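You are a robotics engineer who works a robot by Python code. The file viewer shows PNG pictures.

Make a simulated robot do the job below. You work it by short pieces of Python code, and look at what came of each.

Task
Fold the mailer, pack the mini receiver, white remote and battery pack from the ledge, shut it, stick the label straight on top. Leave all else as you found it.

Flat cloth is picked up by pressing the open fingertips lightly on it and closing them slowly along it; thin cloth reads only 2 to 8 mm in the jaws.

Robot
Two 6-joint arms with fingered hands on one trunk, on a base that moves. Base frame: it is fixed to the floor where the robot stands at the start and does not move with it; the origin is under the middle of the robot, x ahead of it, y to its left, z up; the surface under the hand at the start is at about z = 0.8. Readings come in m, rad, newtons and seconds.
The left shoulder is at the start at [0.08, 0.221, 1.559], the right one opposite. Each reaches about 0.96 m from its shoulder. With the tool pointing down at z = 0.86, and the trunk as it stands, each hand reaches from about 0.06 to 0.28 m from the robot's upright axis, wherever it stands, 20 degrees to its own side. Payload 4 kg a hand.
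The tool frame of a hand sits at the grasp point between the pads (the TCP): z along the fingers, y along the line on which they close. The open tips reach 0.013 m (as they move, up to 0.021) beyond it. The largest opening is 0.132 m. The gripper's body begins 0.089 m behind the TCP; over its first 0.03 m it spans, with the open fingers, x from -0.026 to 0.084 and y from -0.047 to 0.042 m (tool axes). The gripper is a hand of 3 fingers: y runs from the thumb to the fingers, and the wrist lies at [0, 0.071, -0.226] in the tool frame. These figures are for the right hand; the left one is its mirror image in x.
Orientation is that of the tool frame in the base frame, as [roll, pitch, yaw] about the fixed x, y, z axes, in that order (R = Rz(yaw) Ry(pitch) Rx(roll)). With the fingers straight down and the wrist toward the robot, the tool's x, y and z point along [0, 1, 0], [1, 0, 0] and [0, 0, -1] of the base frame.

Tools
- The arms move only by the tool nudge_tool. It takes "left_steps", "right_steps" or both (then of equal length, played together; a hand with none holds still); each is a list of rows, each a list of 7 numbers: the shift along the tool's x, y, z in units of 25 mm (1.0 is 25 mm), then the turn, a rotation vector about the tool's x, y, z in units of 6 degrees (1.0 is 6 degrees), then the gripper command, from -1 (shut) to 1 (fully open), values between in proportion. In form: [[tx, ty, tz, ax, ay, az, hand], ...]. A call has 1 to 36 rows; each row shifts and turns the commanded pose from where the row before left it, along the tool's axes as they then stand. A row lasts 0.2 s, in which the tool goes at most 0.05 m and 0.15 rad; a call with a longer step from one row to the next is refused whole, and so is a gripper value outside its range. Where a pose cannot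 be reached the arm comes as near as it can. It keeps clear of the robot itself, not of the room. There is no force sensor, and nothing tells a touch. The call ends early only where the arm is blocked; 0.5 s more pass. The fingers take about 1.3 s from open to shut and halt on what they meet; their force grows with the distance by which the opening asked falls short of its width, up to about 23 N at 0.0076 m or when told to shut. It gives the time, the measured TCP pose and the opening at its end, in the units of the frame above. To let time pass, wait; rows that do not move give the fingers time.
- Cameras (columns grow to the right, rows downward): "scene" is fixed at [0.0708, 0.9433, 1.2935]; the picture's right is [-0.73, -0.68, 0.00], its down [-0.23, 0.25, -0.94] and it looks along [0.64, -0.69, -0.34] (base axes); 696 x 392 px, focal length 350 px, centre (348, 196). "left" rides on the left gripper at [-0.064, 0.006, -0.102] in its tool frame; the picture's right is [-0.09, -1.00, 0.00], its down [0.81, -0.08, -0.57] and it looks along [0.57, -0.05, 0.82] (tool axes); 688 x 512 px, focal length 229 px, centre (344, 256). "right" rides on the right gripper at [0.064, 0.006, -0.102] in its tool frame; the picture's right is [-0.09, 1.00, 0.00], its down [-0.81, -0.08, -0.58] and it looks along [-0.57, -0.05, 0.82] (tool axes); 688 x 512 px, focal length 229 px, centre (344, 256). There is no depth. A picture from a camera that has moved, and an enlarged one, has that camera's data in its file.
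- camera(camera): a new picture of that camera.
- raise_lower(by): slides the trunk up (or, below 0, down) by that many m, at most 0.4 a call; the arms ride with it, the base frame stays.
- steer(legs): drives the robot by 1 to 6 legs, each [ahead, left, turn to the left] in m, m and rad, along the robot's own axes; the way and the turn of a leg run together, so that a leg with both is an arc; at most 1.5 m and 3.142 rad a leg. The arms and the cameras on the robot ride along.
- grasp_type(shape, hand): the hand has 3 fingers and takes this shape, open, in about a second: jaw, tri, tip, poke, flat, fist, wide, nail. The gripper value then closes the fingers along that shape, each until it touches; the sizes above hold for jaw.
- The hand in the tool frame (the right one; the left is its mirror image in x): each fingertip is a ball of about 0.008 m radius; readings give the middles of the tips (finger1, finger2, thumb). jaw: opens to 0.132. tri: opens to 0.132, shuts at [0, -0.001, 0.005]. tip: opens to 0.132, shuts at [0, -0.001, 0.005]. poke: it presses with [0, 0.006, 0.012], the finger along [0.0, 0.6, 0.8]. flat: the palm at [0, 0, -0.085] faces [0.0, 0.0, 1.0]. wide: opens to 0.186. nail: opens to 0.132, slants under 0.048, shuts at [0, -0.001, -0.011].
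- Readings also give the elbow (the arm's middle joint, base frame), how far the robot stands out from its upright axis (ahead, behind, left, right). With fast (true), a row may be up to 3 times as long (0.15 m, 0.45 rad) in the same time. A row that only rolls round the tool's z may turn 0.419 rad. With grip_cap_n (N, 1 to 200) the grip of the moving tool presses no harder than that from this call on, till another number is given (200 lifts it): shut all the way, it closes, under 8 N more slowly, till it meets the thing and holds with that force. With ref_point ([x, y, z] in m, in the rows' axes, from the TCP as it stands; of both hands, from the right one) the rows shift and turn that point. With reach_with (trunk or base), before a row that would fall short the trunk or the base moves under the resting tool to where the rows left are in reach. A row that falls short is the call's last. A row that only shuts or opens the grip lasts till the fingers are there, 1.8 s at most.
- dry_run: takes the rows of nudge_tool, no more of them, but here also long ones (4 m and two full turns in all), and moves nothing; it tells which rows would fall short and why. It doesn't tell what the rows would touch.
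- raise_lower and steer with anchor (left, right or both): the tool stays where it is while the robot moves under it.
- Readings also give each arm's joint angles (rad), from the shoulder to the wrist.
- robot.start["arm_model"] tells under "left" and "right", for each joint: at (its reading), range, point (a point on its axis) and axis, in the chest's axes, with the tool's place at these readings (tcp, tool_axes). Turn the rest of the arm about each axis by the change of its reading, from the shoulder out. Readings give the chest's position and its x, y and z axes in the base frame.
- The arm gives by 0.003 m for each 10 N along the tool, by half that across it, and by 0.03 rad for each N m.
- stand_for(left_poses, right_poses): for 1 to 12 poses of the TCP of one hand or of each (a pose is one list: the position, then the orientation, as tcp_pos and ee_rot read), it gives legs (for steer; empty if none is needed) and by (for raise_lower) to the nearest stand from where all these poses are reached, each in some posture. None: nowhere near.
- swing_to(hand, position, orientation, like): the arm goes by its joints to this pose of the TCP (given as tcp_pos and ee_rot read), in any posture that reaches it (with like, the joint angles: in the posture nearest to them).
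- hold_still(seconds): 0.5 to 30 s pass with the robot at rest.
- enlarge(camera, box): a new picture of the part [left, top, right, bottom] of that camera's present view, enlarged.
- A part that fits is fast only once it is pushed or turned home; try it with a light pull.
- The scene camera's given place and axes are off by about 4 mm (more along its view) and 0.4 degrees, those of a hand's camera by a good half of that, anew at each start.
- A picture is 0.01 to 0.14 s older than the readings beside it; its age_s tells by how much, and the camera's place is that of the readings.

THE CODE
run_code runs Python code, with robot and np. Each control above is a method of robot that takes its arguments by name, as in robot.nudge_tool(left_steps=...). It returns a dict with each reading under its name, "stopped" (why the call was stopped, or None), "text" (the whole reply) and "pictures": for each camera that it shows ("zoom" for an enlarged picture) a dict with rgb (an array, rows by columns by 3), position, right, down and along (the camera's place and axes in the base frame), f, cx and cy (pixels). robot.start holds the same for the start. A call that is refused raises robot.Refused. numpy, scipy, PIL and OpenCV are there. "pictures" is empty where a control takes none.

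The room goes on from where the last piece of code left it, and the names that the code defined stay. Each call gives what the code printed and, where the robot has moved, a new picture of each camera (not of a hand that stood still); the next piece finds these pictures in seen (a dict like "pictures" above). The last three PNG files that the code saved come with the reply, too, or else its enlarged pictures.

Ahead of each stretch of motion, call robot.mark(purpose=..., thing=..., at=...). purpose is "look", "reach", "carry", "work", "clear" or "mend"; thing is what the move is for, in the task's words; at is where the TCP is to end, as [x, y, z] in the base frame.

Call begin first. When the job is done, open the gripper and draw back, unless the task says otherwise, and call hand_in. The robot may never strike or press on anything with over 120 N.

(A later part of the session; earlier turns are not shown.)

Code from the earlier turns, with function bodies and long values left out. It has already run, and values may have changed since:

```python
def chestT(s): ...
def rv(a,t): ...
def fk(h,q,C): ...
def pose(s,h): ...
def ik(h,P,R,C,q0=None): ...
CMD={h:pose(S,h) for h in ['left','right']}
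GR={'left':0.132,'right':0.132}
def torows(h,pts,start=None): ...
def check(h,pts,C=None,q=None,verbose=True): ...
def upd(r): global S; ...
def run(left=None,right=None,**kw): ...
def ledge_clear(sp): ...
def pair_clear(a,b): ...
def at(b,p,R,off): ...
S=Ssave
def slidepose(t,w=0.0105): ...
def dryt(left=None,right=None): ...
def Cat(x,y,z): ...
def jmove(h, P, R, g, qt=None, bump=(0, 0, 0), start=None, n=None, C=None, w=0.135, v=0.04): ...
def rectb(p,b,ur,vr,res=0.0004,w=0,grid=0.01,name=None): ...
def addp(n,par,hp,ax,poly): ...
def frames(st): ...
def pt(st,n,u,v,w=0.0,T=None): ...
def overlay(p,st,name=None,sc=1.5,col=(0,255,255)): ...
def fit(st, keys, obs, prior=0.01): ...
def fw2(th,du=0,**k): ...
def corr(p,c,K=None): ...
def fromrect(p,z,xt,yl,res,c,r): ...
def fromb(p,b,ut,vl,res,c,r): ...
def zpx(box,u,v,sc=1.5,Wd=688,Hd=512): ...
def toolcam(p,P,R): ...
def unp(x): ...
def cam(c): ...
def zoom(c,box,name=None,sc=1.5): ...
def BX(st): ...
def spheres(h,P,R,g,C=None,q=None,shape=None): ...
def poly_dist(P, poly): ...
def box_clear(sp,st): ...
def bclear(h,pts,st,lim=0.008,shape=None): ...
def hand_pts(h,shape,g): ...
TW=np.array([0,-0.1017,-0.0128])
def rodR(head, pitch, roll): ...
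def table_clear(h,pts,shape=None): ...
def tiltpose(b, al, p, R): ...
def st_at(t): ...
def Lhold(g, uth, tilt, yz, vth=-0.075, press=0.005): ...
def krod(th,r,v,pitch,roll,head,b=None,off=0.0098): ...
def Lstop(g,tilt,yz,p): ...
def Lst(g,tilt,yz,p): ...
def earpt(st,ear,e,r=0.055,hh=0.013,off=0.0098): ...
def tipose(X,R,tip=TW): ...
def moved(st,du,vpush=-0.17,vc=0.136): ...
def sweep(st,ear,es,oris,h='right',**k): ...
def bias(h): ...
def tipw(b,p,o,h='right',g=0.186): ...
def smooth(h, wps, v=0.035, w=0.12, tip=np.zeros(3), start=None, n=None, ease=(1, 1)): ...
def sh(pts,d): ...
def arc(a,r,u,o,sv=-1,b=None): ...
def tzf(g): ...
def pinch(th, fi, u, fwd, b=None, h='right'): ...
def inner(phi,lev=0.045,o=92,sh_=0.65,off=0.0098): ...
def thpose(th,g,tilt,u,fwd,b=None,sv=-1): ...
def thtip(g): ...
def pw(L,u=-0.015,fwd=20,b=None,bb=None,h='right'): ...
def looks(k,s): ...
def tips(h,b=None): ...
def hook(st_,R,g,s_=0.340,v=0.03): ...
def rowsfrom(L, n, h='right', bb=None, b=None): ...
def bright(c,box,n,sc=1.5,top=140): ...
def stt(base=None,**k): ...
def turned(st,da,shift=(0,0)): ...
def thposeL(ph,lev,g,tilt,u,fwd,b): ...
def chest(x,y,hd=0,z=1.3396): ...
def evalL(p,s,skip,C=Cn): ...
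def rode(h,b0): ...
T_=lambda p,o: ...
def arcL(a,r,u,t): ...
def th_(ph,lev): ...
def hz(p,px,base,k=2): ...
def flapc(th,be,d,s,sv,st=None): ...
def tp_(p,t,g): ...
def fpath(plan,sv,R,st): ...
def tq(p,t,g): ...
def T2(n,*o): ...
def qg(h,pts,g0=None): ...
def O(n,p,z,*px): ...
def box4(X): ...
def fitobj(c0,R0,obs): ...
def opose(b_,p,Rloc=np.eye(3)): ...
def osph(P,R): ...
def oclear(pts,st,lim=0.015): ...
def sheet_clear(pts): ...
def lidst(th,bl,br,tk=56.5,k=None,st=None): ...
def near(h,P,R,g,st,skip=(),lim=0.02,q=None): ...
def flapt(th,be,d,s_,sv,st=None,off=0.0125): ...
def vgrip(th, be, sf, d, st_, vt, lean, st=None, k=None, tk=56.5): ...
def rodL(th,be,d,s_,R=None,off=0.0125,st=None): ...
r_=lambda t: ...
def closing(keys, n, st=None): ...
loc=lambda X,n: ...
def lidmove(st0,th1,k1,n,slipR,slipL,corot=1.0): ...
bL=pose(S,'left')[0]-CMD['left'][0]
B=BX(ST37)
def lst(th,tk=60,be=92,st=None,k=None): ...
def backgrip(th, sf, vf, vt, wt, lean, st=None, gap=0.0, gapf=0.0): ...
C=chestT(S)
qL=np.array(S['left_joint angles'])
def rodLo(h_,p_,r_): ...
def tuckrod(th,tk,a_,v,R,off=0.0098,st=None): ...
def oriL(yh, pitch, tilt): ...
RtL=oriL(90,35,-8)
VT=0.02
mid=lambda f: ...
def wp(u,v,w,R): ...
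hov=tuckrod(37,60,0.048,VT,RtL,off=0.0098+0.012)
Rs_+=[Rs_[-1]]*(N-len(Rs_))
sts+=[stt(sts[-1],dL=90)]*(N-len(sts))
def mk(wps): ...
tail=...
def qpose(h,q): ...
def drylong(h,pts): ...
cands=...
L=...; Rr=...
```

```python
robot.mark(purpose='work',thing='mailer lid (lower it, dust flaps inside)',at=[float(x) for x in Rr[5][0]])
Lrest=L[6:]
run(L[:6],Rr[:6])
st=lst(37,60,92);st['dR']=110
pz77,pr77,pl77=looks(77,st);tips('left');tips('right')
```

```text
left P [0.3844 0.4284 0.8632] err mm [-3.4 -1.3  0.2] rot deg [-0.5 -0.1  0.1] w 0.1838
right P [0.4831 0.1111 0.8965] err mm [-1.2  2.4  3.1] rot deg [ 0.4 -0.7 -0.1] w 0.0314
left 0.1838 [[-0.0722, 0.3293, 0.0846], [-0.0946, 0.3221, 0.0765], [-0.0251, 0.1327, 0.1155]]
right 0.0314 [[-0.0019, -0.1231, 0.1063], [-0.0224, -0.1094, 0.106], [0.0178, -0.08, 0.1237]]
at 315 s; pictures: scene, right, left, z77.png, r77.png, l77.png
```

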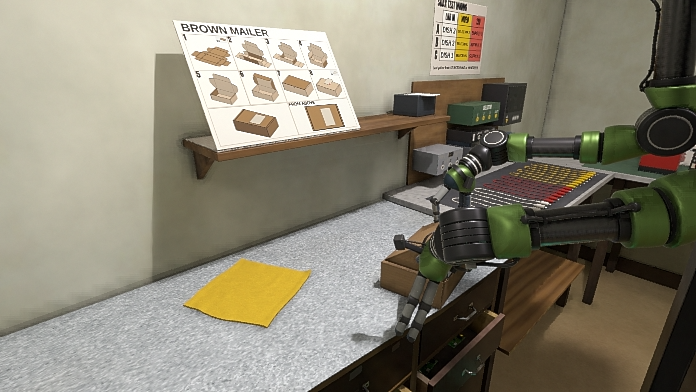

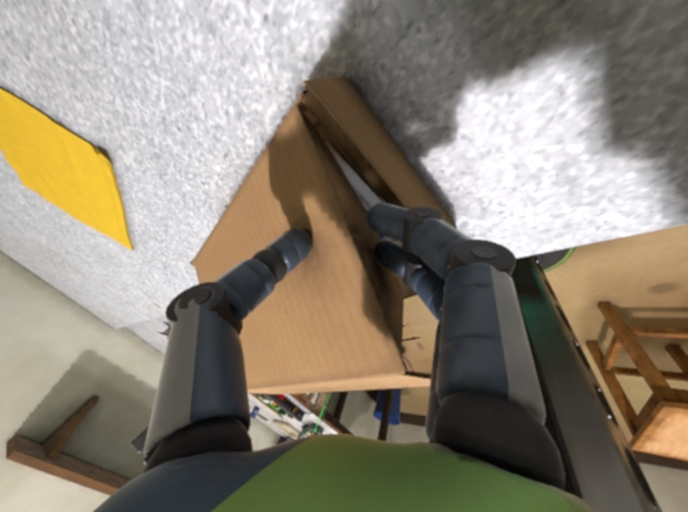

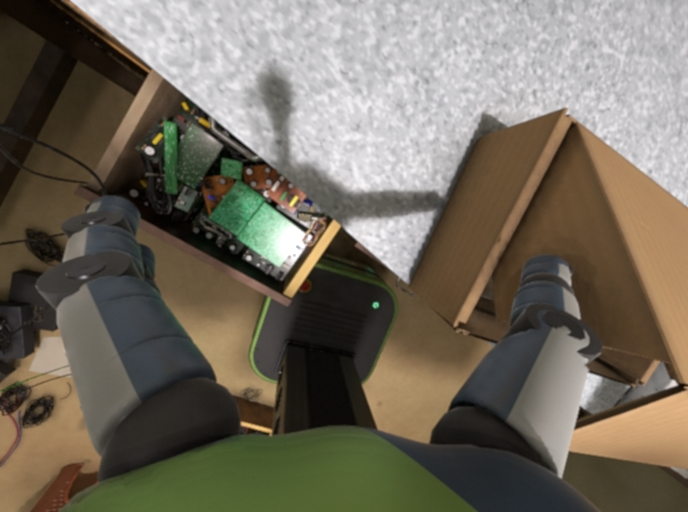

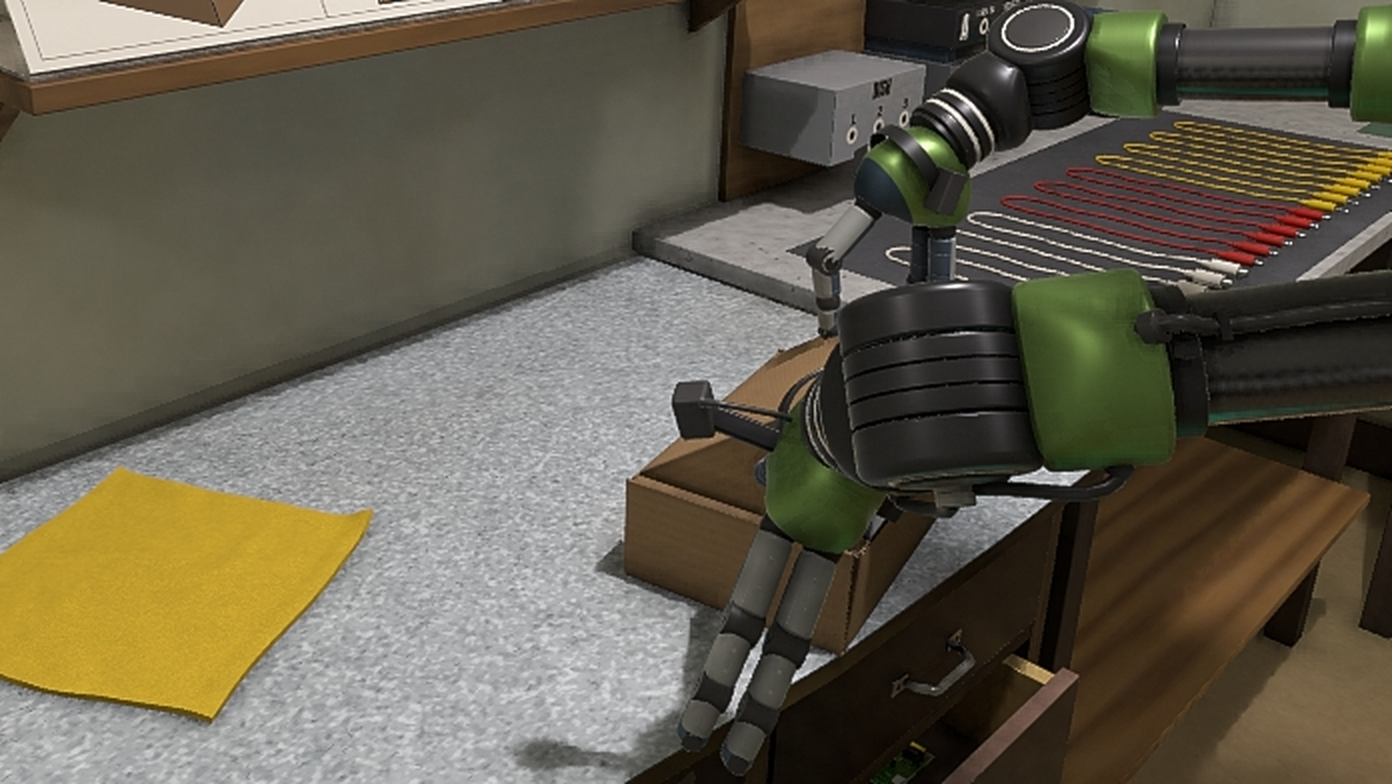

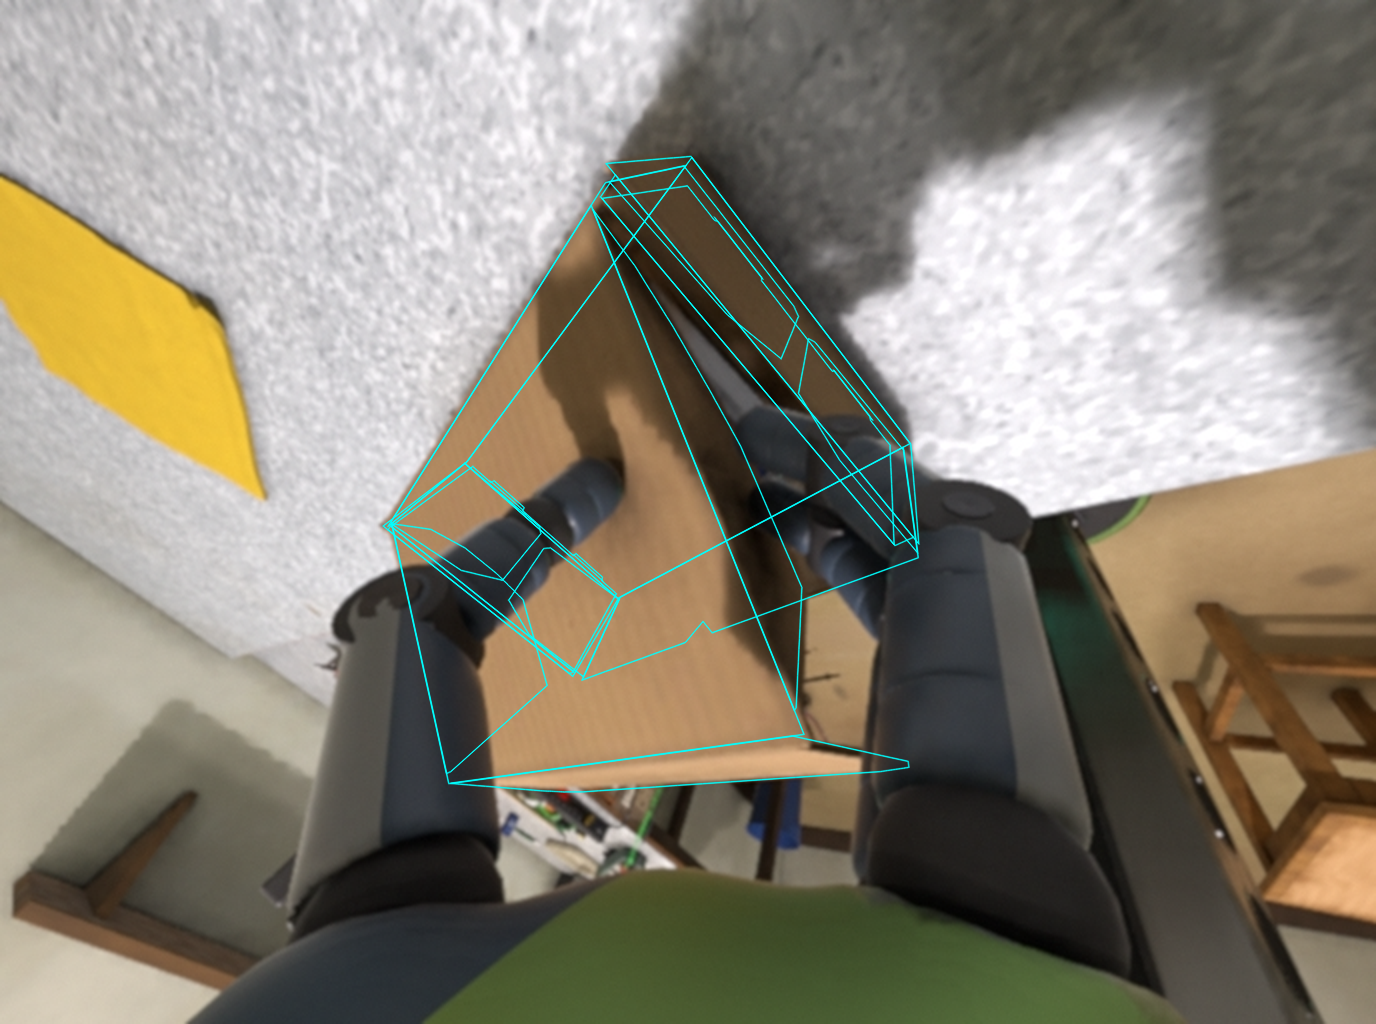

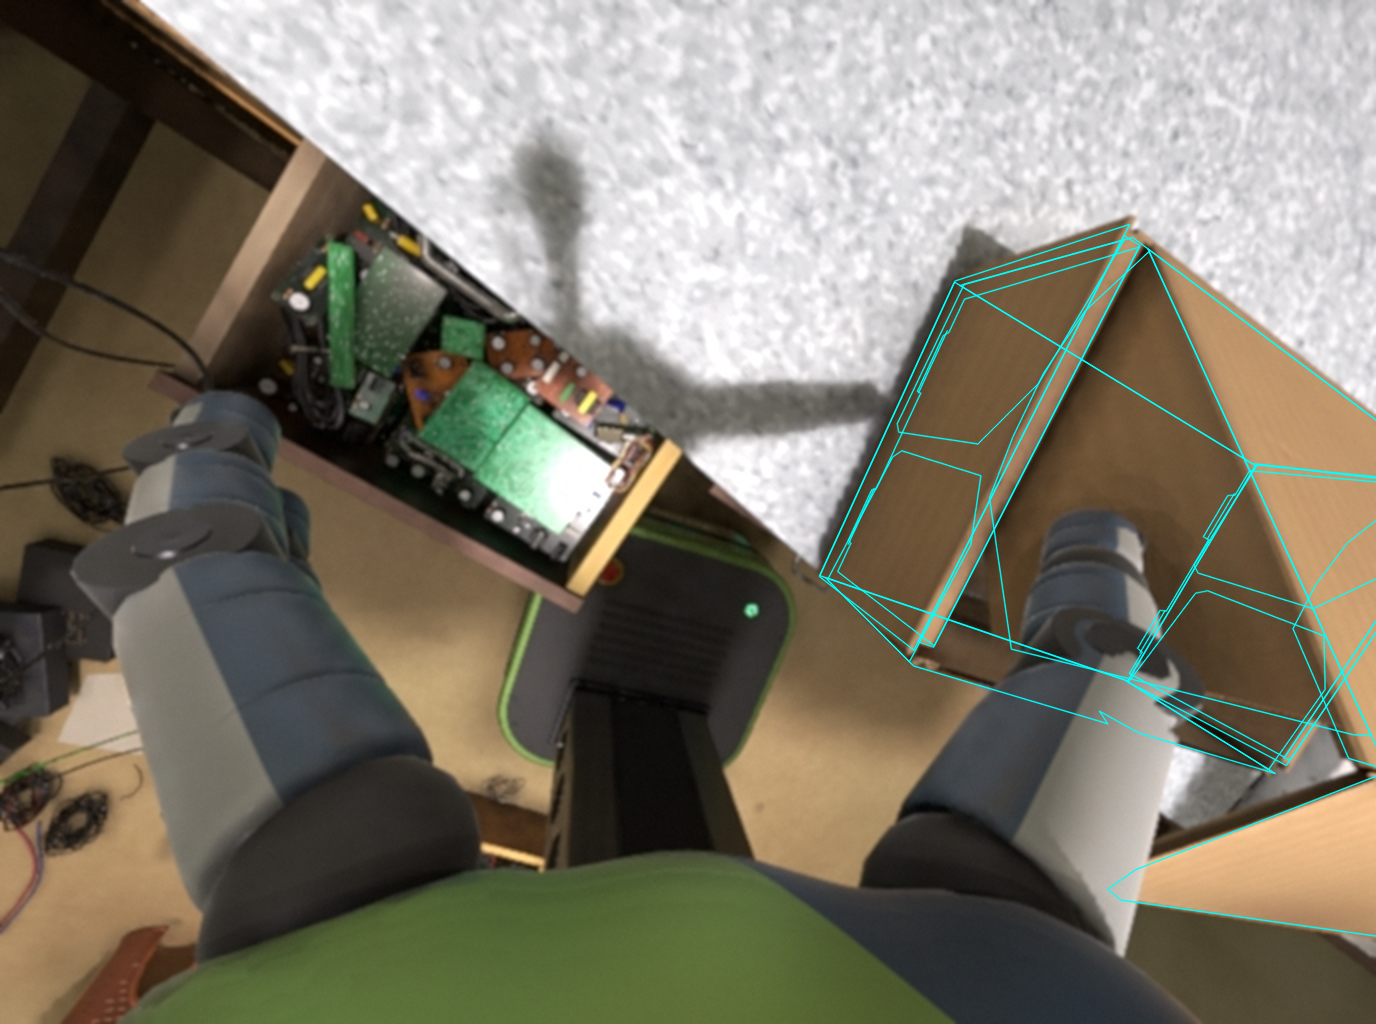

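```python
land=tuckrod(37,68,0.048,VT,RtL)
L=smooth('left',cands['c'][1:]+[(hov[0]-bL+np.array([0.001,0,-0.003]),RtL,0.186),(land[0]-bL,RtL,0.186)],v=0.03,w=0.12,tip=TW,ease=(1,1))
for p in L: print(B.inv(p[0]+bL+p[1]@TW).round(3),near('left',p[0]+bL,p[1],0.186,lst(37,60,92),lim=0.012))
d=dryt(L);print(d)
if 'every row' in d:
    robot.mark(purpose='reach',thing='tuck flap of the mailer lid',at=[float(x) for x in L[-1][0]])
    run(L)
    st=lst(36,66,92);st['dR']=110
    pz78,pr78,pl78=looks(78,st);tips('left');tips('right')
```

```text
[-0.022  0.133  0.129] {'dL': (9, 33)}
[-0.025  0.133  0.153] {'lid': (10, 33), 'dL': (10, 33)}
[-0.03   0.125  0.173] {}
[-0.04   0.096  0.187] {}
[-0.052  0.074  0.186] {}
[-0.066  0.055  0.184] {}
[-0.078  0.039  0.18 ] {}
[-0.09   0.026  0.172] {}
[-0.096  0.02   0.159] {'tuck': (8, 25)}
[-0.09   0.02   0.145] {'tuck': (-7, 25)}
every row is in reach
left P [0.3697 0.3166 0.8991] err mm [-1.1 -0.3 -0.4] rot deg [-0.3  0.3  0.3] w 0.1848
left 0.1848 [[-0.0828, 0.2235, 0.1242], [-0.0982, 0.2216, 0.1047], [-0.0917, 0.0187, 0.1453]]
right 0.0314 [[-0.0015, -0.125, 0.1055], [-0.022, -0.1114, 0.1053], [0.0183, -0.082, 0.1229]]
at 318 s; pictures: scene, left, z78.png, r78.png, l78.png
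```

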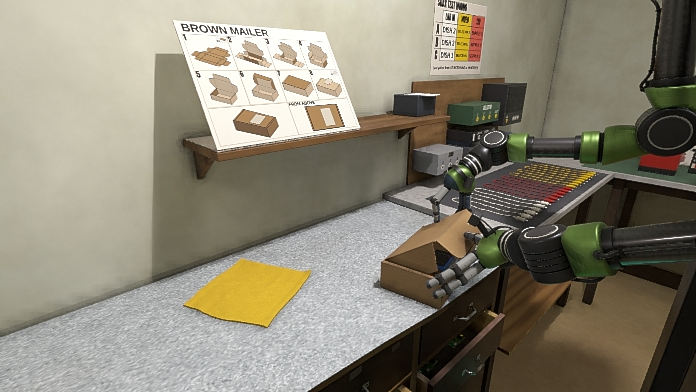

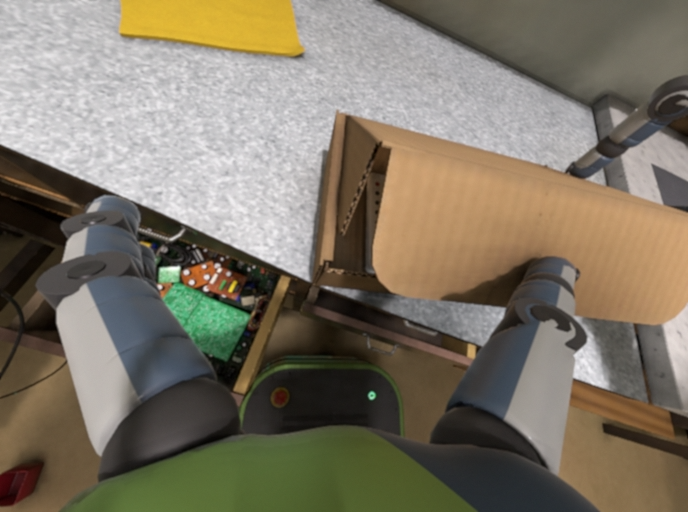

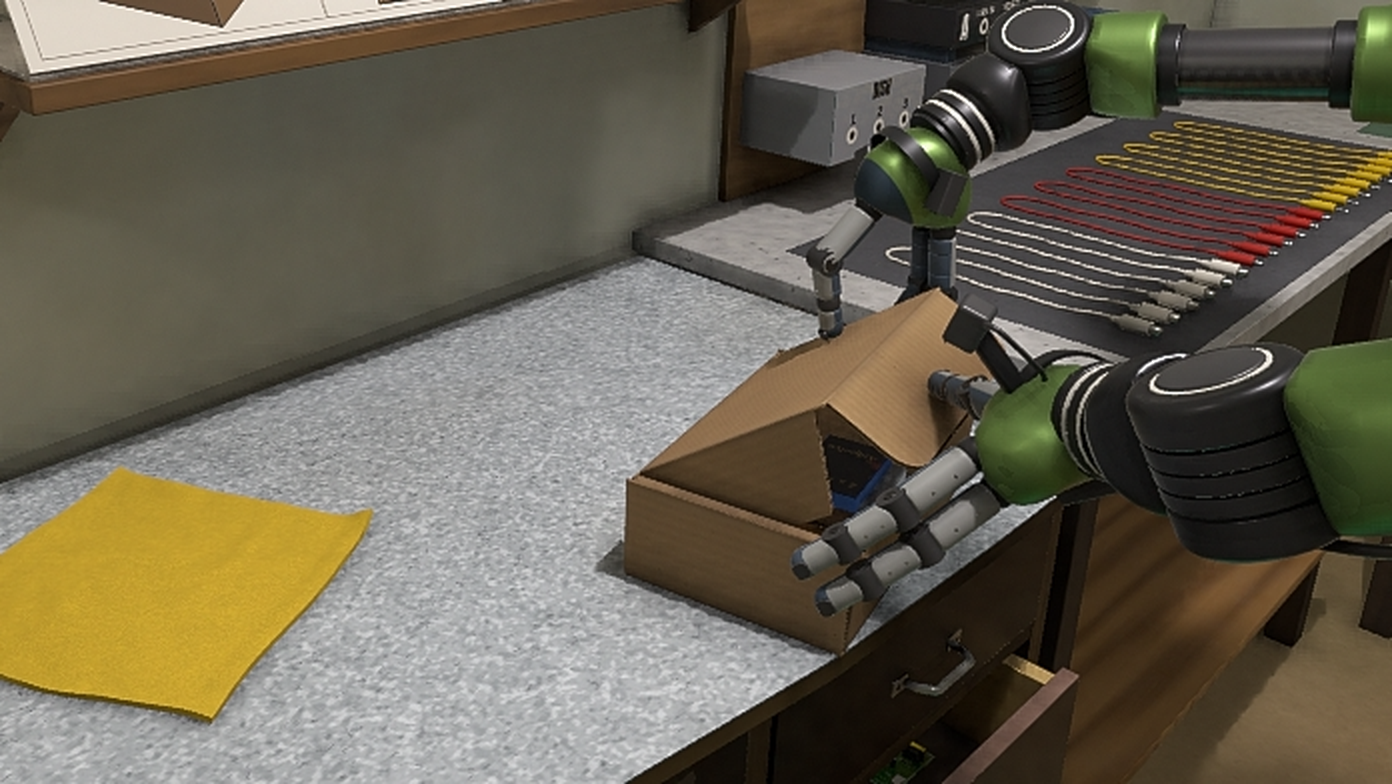

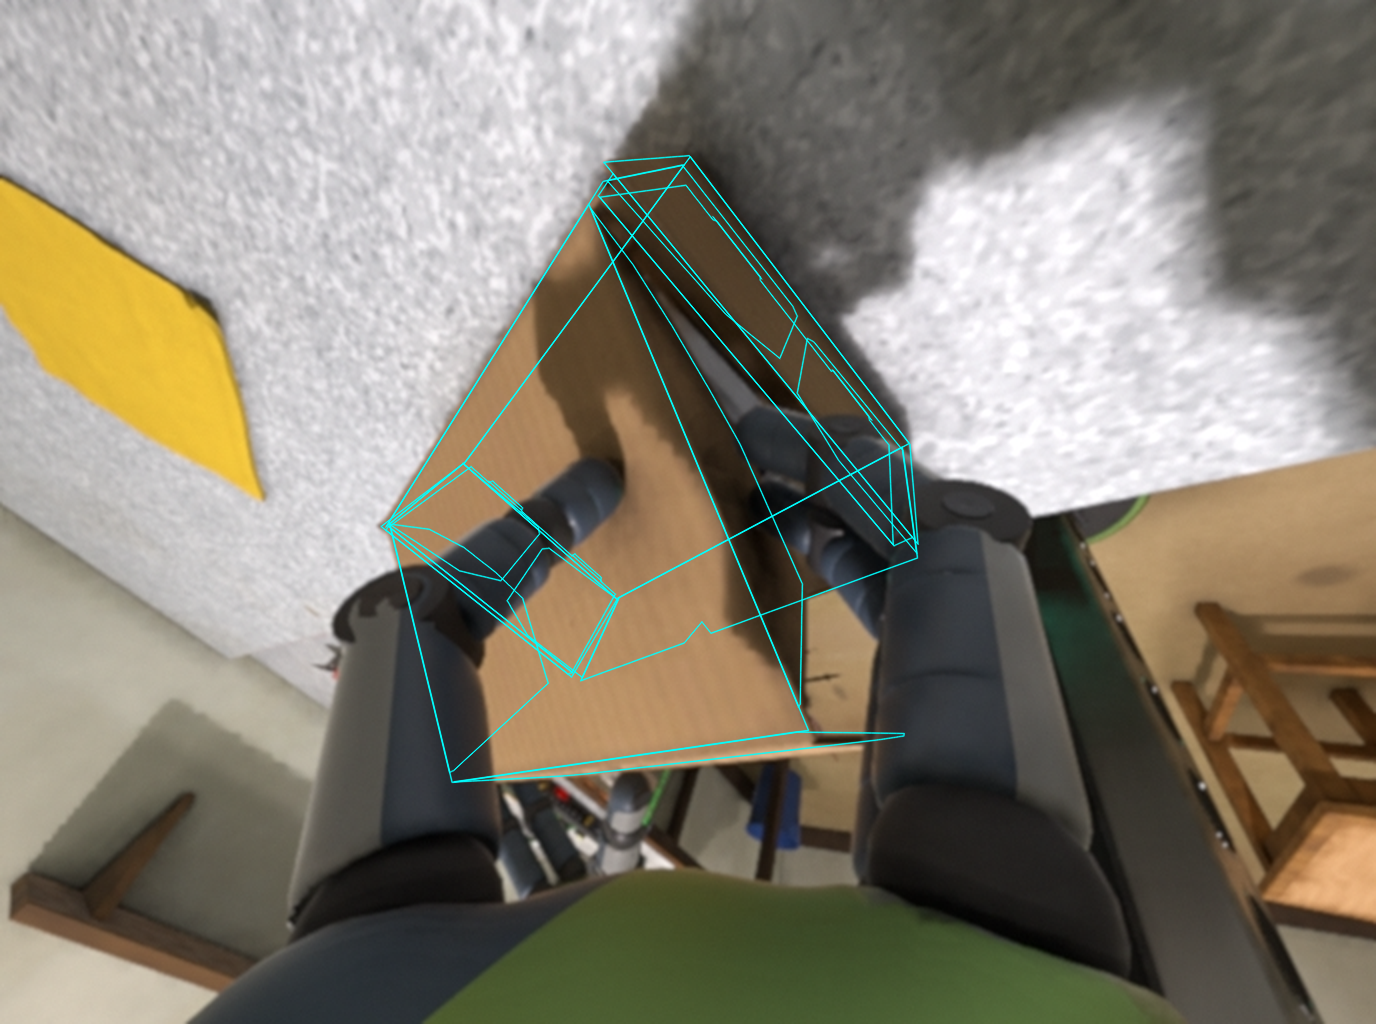

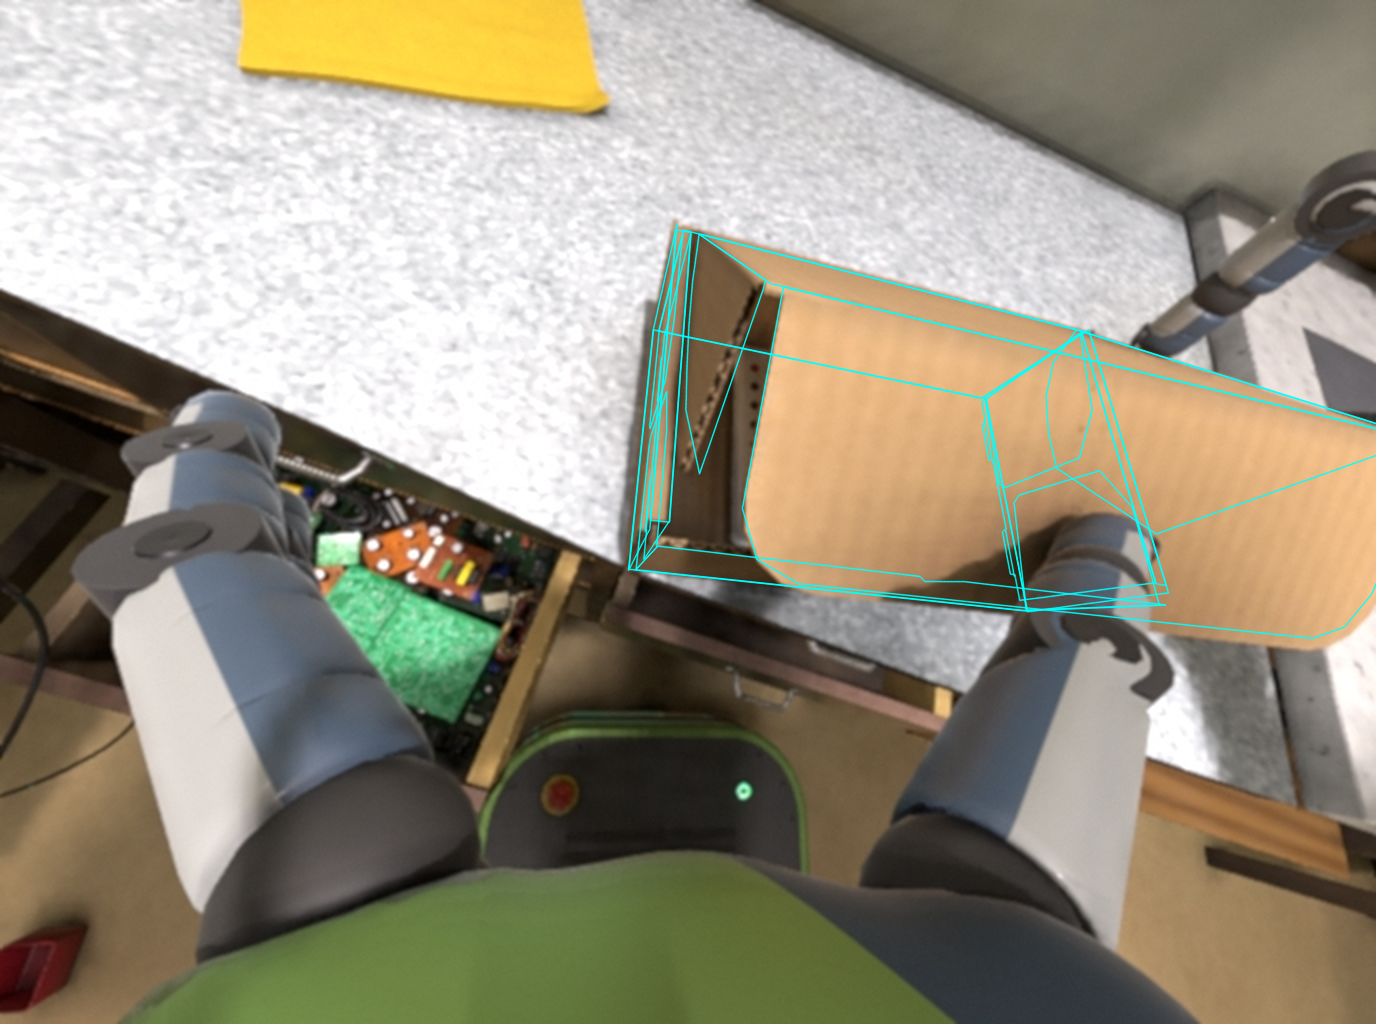

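```python
bL=pose(S,'left')[0]-CMD['left'][0];bR=pose(S,'right')[0]-CMD['right'][0];print(bL,bR);C=chestT(S);qR=np.array(S['right_joint angles']);qL=np.array(S['left_joint angles'])
def two(T_,Fm,lean):
    T_=B.p(*T_);Fm=B.p(*Fm);y=Fm-T_;D=np.linalg.norm(y);y/=D;z0=np.array([0,0,-1.]);z0=z0-y*(z0@y);z0/=np.linalg.norm(z0);z=rv(y,np.radians(lean))@z0;R=np.c_[np.cross(y,z),y,z];g=D-0.017
    return ((T_+Fm)/2-R@[0,0,tzf(g)],R,g)
P,R=pose(S,'right');y=R[:,1];z0=np.array([0,0,-1.]);z0=z0-y*(z0@y);z0/=np.linalg.norm(z0);print('lean now',np.degrees(np.arctan2(np.cross(z0,R[:,2])@y,z0@R[:,2])))
for sf,vf,lean in [(0.06,-0.06,8),(0.065,-0.065,8),(0.06,-0.07,8),(0.06,-0.06,14),(0.07,-0.07,14)]:
    o=[]
    for th in (36,19,0):
        s,p=backgrip(th,sf,vf,0.014,0.062,lean,gapf=0.0015);q,m=ik('right',p[0],p[1],C,qR)
        o.append('g%.3f m%.2f q%s %s'%(p[2],m,q[[3,5,6]].round(2),near('right',*p,s,skip=(7,16,25),lim=0.004)))
    print(sf,vf,lean,' | '.join(o))
s,pB=backgrip(36,0.06,-0.065,0.014,0.062,10,gap=0.001,gapf=0.0015);print(B.inv(pB[0]+pB[1]@thtip(pB[2])),B.inv(pB[0]+pB[1]@[0,pB[2]/2+0.0085,0.0045]))
sp_=spheres('right',*pB);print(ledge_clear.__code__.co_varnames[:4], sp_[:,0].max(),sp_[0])
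```

```text
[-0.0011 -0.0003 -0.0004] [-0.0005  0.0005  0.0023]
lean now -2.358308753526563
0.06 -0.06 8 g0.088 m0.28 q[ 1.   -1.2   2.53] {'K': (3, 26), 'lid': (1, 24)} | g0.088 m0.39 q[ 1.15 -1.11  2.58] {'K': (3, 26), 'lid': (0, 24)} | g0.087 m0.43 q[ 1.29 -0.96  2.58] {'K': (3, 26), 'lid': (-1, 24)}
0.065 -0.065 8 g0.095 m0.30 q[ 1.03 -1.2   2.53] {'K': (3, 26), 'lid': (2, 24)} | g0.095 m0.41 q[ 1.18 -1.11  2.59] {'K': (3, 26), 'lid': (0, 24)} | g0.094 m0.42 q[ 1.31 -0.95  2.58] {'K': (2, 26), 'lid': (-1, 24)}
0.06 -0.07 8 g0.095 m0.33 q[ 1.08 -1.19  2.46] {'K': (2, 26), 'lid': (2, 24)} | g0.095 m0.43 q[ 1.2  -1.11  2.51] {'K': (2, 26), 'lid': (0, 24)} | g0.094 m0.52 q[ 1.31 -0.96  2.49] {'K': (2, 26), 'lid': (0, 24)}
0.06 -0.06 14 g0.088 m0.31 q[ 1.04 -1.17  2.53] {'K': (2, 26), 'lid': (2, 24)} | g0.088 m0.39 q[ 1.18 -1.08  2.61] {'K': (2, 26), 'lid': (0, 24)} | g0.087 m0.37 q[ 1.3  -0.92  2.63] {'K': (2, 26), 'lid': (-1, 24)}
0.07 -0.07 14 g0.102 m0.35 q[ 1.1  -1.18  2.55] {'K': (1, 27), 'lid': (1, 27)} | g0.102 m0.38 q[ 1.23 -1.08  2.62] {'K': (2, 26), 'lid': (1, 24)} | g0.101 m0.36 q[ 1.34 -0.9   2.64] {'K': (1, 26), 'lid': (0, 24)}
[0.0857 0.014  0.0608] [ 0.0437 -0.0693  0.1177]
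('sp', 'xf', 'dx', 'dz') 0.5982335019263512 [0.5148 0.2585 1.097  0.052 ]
at 318 s; pictures: none, as the robot has not moved
```

```python
BG=dict(sf=0.062,vf=-0.067,vt=0.014,wt=0.062,lean=9)
s,pB=backgrip(36.5,**BG,gap=0.001,gapf=0.0015);gB=round(pB[2],3);pB=(pB[0],pB[1],gB);print(gB)
w1=two((0.021,-0.081,0.127),(-0.008,-0.139,0.120),0);w2=two((0.046,-0.058,0.122),(0.004,-0.126,0.152),4);w3=two((0.084,-0.008,0.104),(0.032,-0.090,0.148),8);w4=(pB[0]+B.pose((0,0,0),np.eye(3))[1]@np.array([0.008,0,0.006]),pB[1],gB)
w3=(w3[0],w3[1],gB);print([round(w[2],3) for w in (w1,w2,w3)])
Rp=qg('right',smooth('right',sh([w1,w2,w3,w4,pB],-bR),v=0.022,w=0.11))
sA=lst(38,66,92);sA['dR']=100
for p in Rp: print(round(p[2],3),B.inv(p[0]+bR+p[1]@thtip(p[2])).round(3),near('right',p[0]+bR,p[1],p[2],sA,lim=0.01),'pair %.3f'%pair_clear(spheres('right',*p),spheres('left',*CMD['left'],0.186)))
check('right',Rp);d=dryt(None,Rp);print(d)
```

```text
0.095
[np.float64(0.048), np.float64(0.068), np.float64(0.095)]
0.037 [ 0.019 -0.083  0.123] {'lid': (-3, 25), 'dR': (0, 16)} pair 0.131
0.043 [ 0.02  -0.083  0.125] {'lid': (-1, 25), 'dR': (8, 16)} pair 0.131
0.047 [ 0.021 -0.082  0.127] {'lid': (0, 33)} pair 0.130
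0.051 [ 0.024 -0.08   0.127] {'lid': (2, 33)} pair 0.130
0.056 [ 0.029 -0.075  0.127] {'lid': (5, 33)} pair 0.131
0.061 [ 0.034 -0.07   0.127] {'lid': (7, 33), 'dR': (9, 16)} pair 0.133
0.065 [ 0.041 -0.063  0.125] {'lid': (5, 16), 'dR': (5, 16)} pair 0.136
0.072 [ 0.049 -0.054  0.121] {'lid': (6, 16), 'dR': (6, 16)} pair 0.140
0.082 [ 0.065 -0.033  0.115] {'lid': (10, 24), 'dR': (10, 24)} pair 0.139
0.095 [ 0.083 -0.009  0.105] {} pair 0.133
0.095 [0.091 0.005 0.09 ] {} pair 0.131
0.095 [0.094 0.014 0.068] {'K': (10, 25), 'lid': (10, 16)} pair 0.129
0.095 [0.086 0.014 0.061] {'K': (1, 25), 'lid': (0, 16)} pair 0.121
right rows 13 min margin 0.31 at 11 max dq 0.18 q end [-0.52  0.33  0.    1.05 -0.02 -1.18  2.5 ]
every row is in reach
at 318 s; pictures: scene
```

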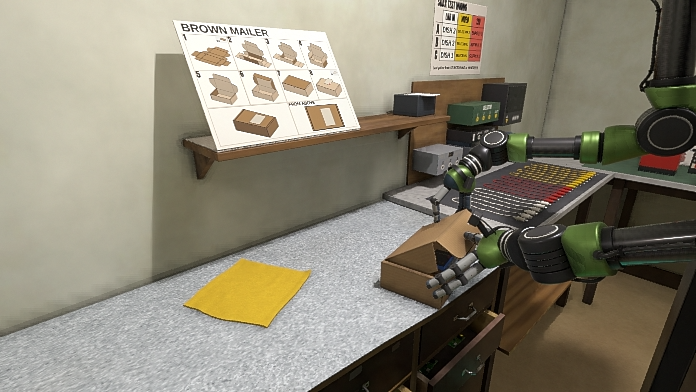

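```python
w1=two((0.022,-0.082,0.129),(-0.007,-0.141,0.124),0);w2=two((0.046,-0.060,0.126),(0.008,-0.131,0.161),4);w3=two((0.084,-0.008,0.107),(0.034,-0.090,0.153),8);w3=(w3[0],w3[1],gB)
Rp=qg('right',smooth('right',sh([w1,w2,w3,w4,pB],-bR),v=0.022,w=0.12))
sA=lst(41,70,92);sA['dR']=95
print([near('right',p[0]+bR,p[1],p[2],sA,lim=0.007) for p in Rp])
d=dryt(None,Rp);print(d)
if 'every row' in d:
    robot.mark(purpose='reach',thing='back wall and lid of the mailer (brace them)',at=[float(x) for x in Rp[-1][0]])
    run(None,Rp)
    st=lst(36.5,68,90)
    pz79,pr79,pl79=looks(79,st);overlay(pz79,st,'z79.png',2);tips('left');tips('right')
```

```text
[{'lid': (-7, 25), 'dR': (-2, 16)}, {'lid': (-4, 25)}, {'lid': (-2, 33)}, {'lid': (1, 33)}, {'lid': (4, 33)}, {}, {}, {}, {}, {}, {}, {'lid': (7, 16)}, {'K': (1, 25), 'lid': (-3, 16)}]
every row is in reach
right P [0.5345 0.1947 0.8703] err mm [-0.5  2.6  1.9] rot deg [-0.1 -0.5  0.4] w 0.094
left 0.1848 [[-0.0818, 0.223, 0.1236], [-0.0972, 0.2212, 0.1042], [-0.0908, 0.0183, 0.1451]]
right 0.094 [[0.0538, -0.0729, 0.1191], [0.0311, -0.0659, 0.1175], [0.0863, 0.0169, 0.0609]]
at 322 s; pictures: scene, right, r79.png, l79.png, z79.png
```

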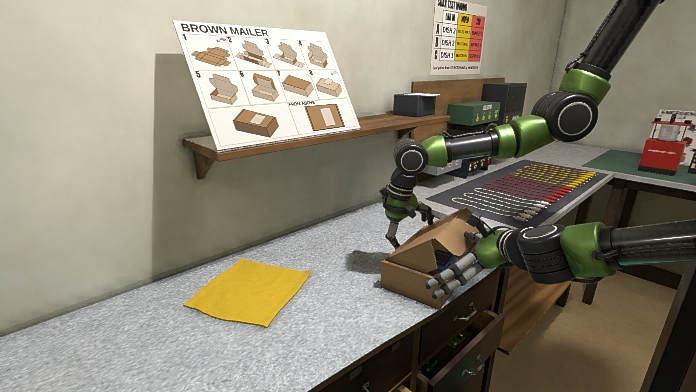

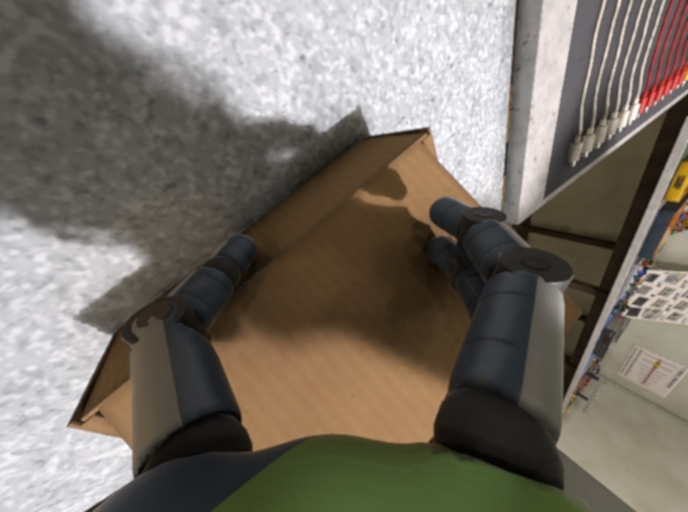

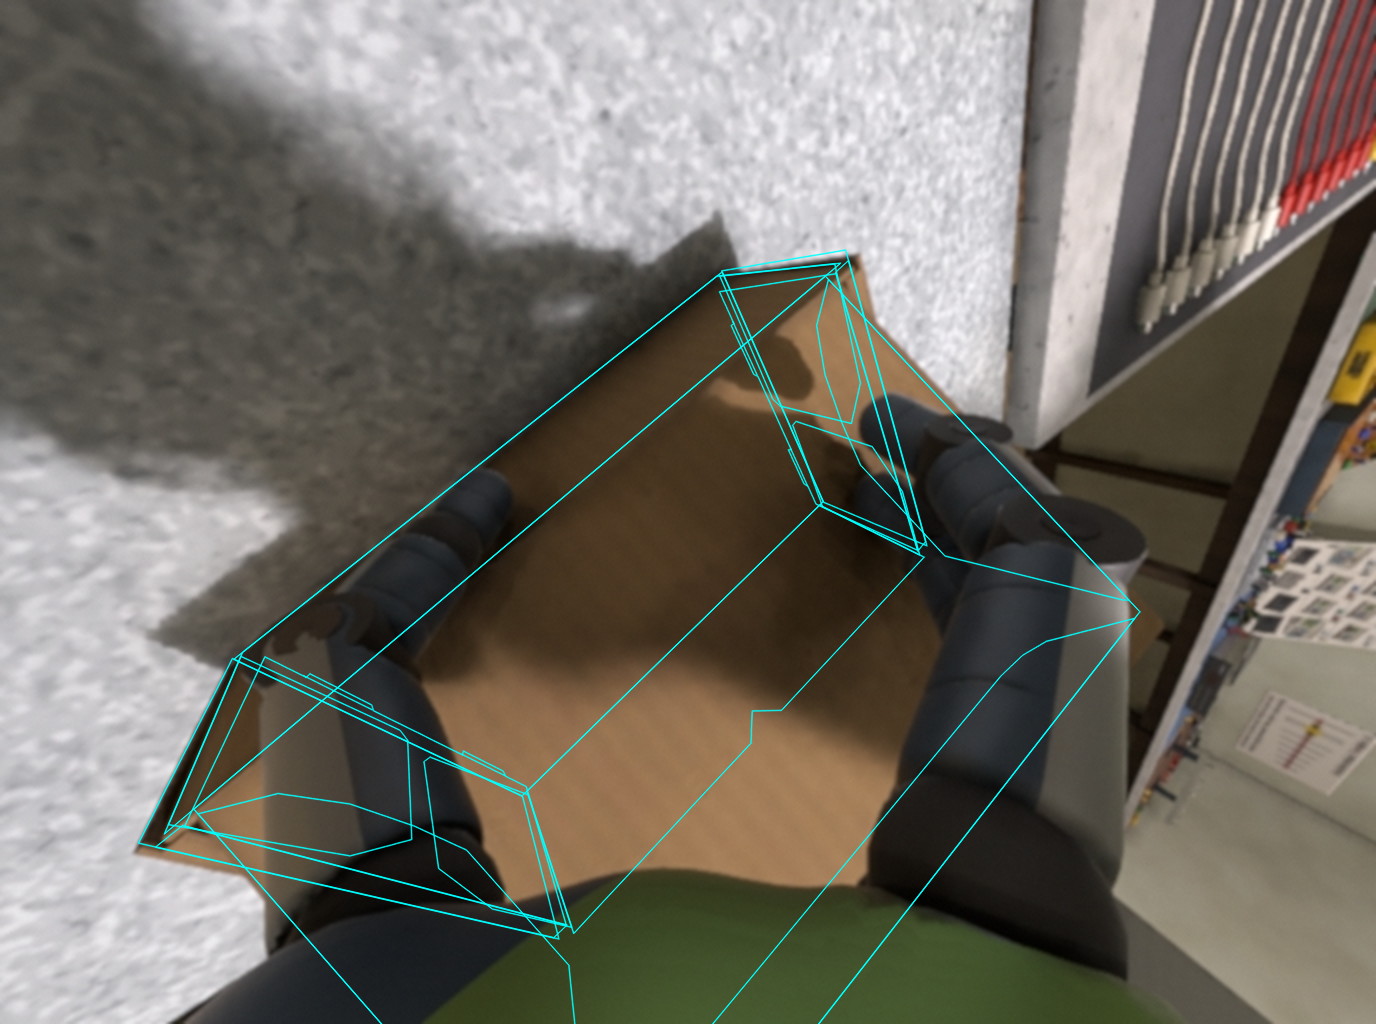

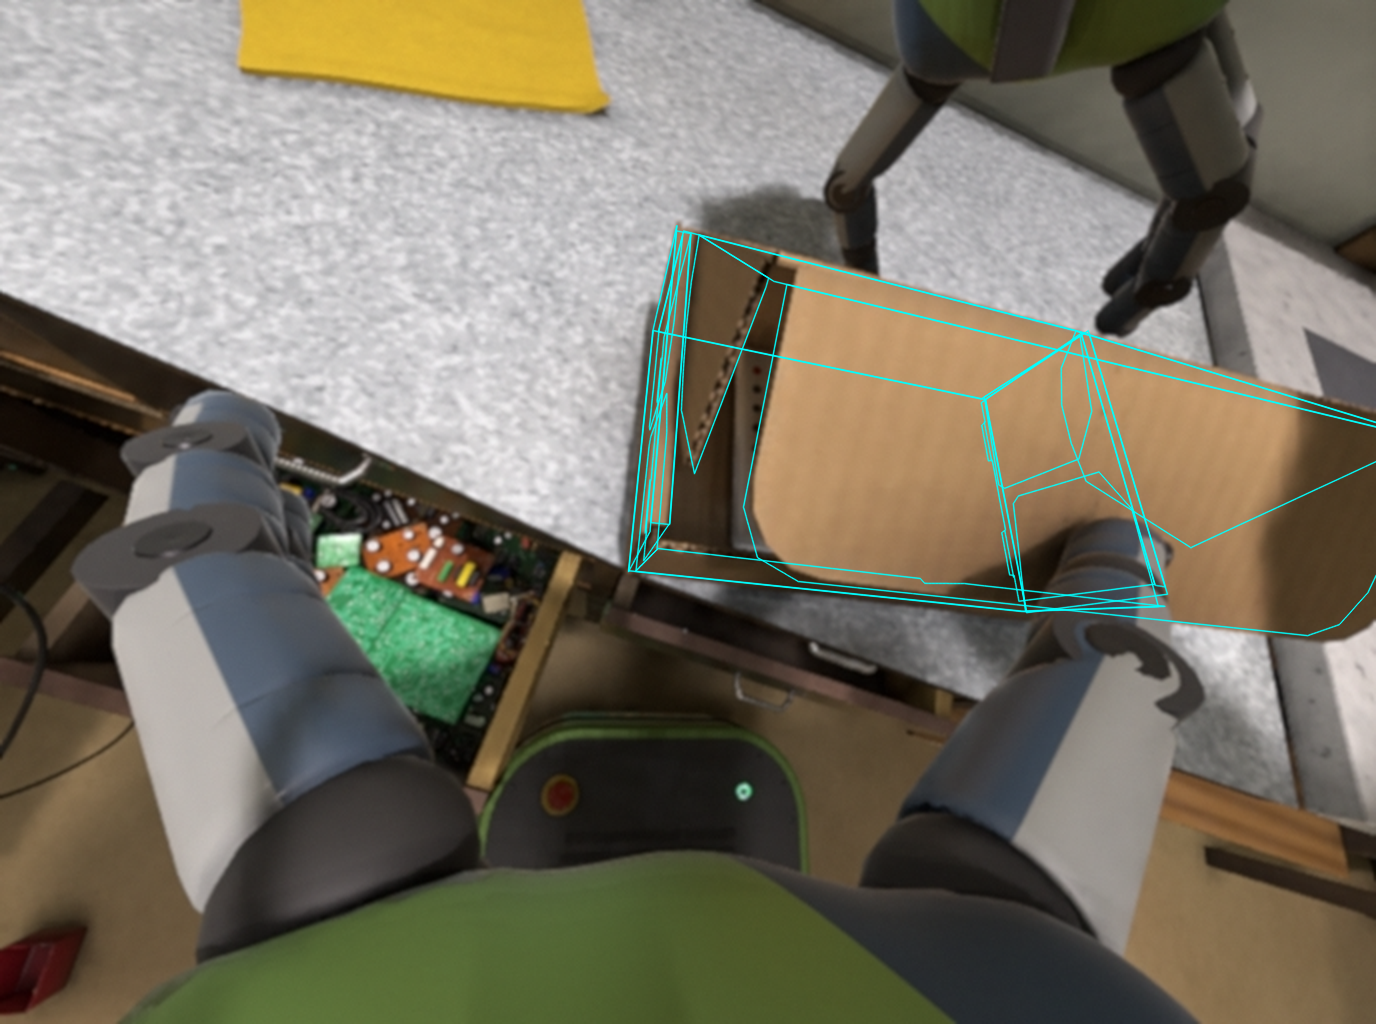

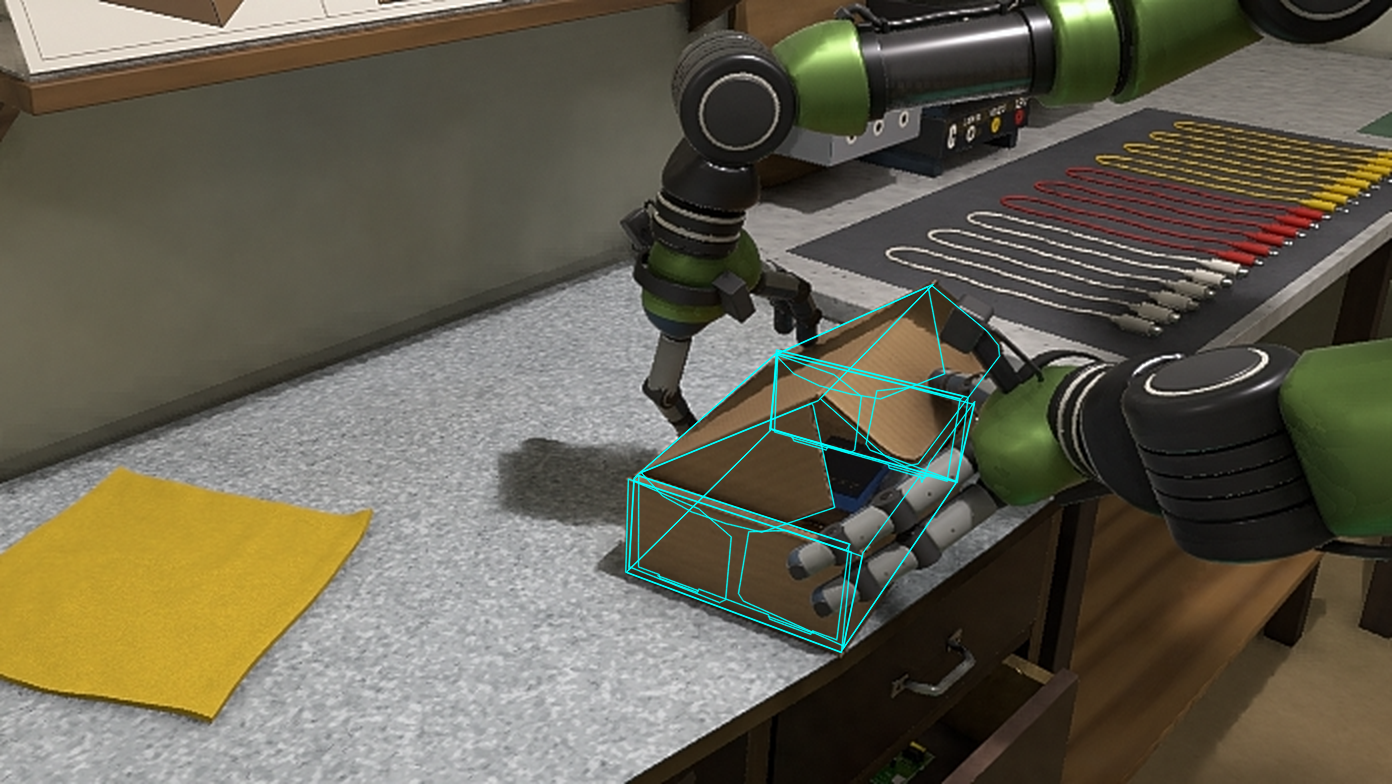

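```python
zs=zoom('scene',[370,190,500,310],'a.png',1.6);zl=zoom('left',[300,90,688,350],'b.png',1.6);print(zs['rgb'].shape,zl['rgb'].shape)
```

```text
(392, 696, 3) (512, 688, 3)
at 322 s; pictures: a.png, b.png
```

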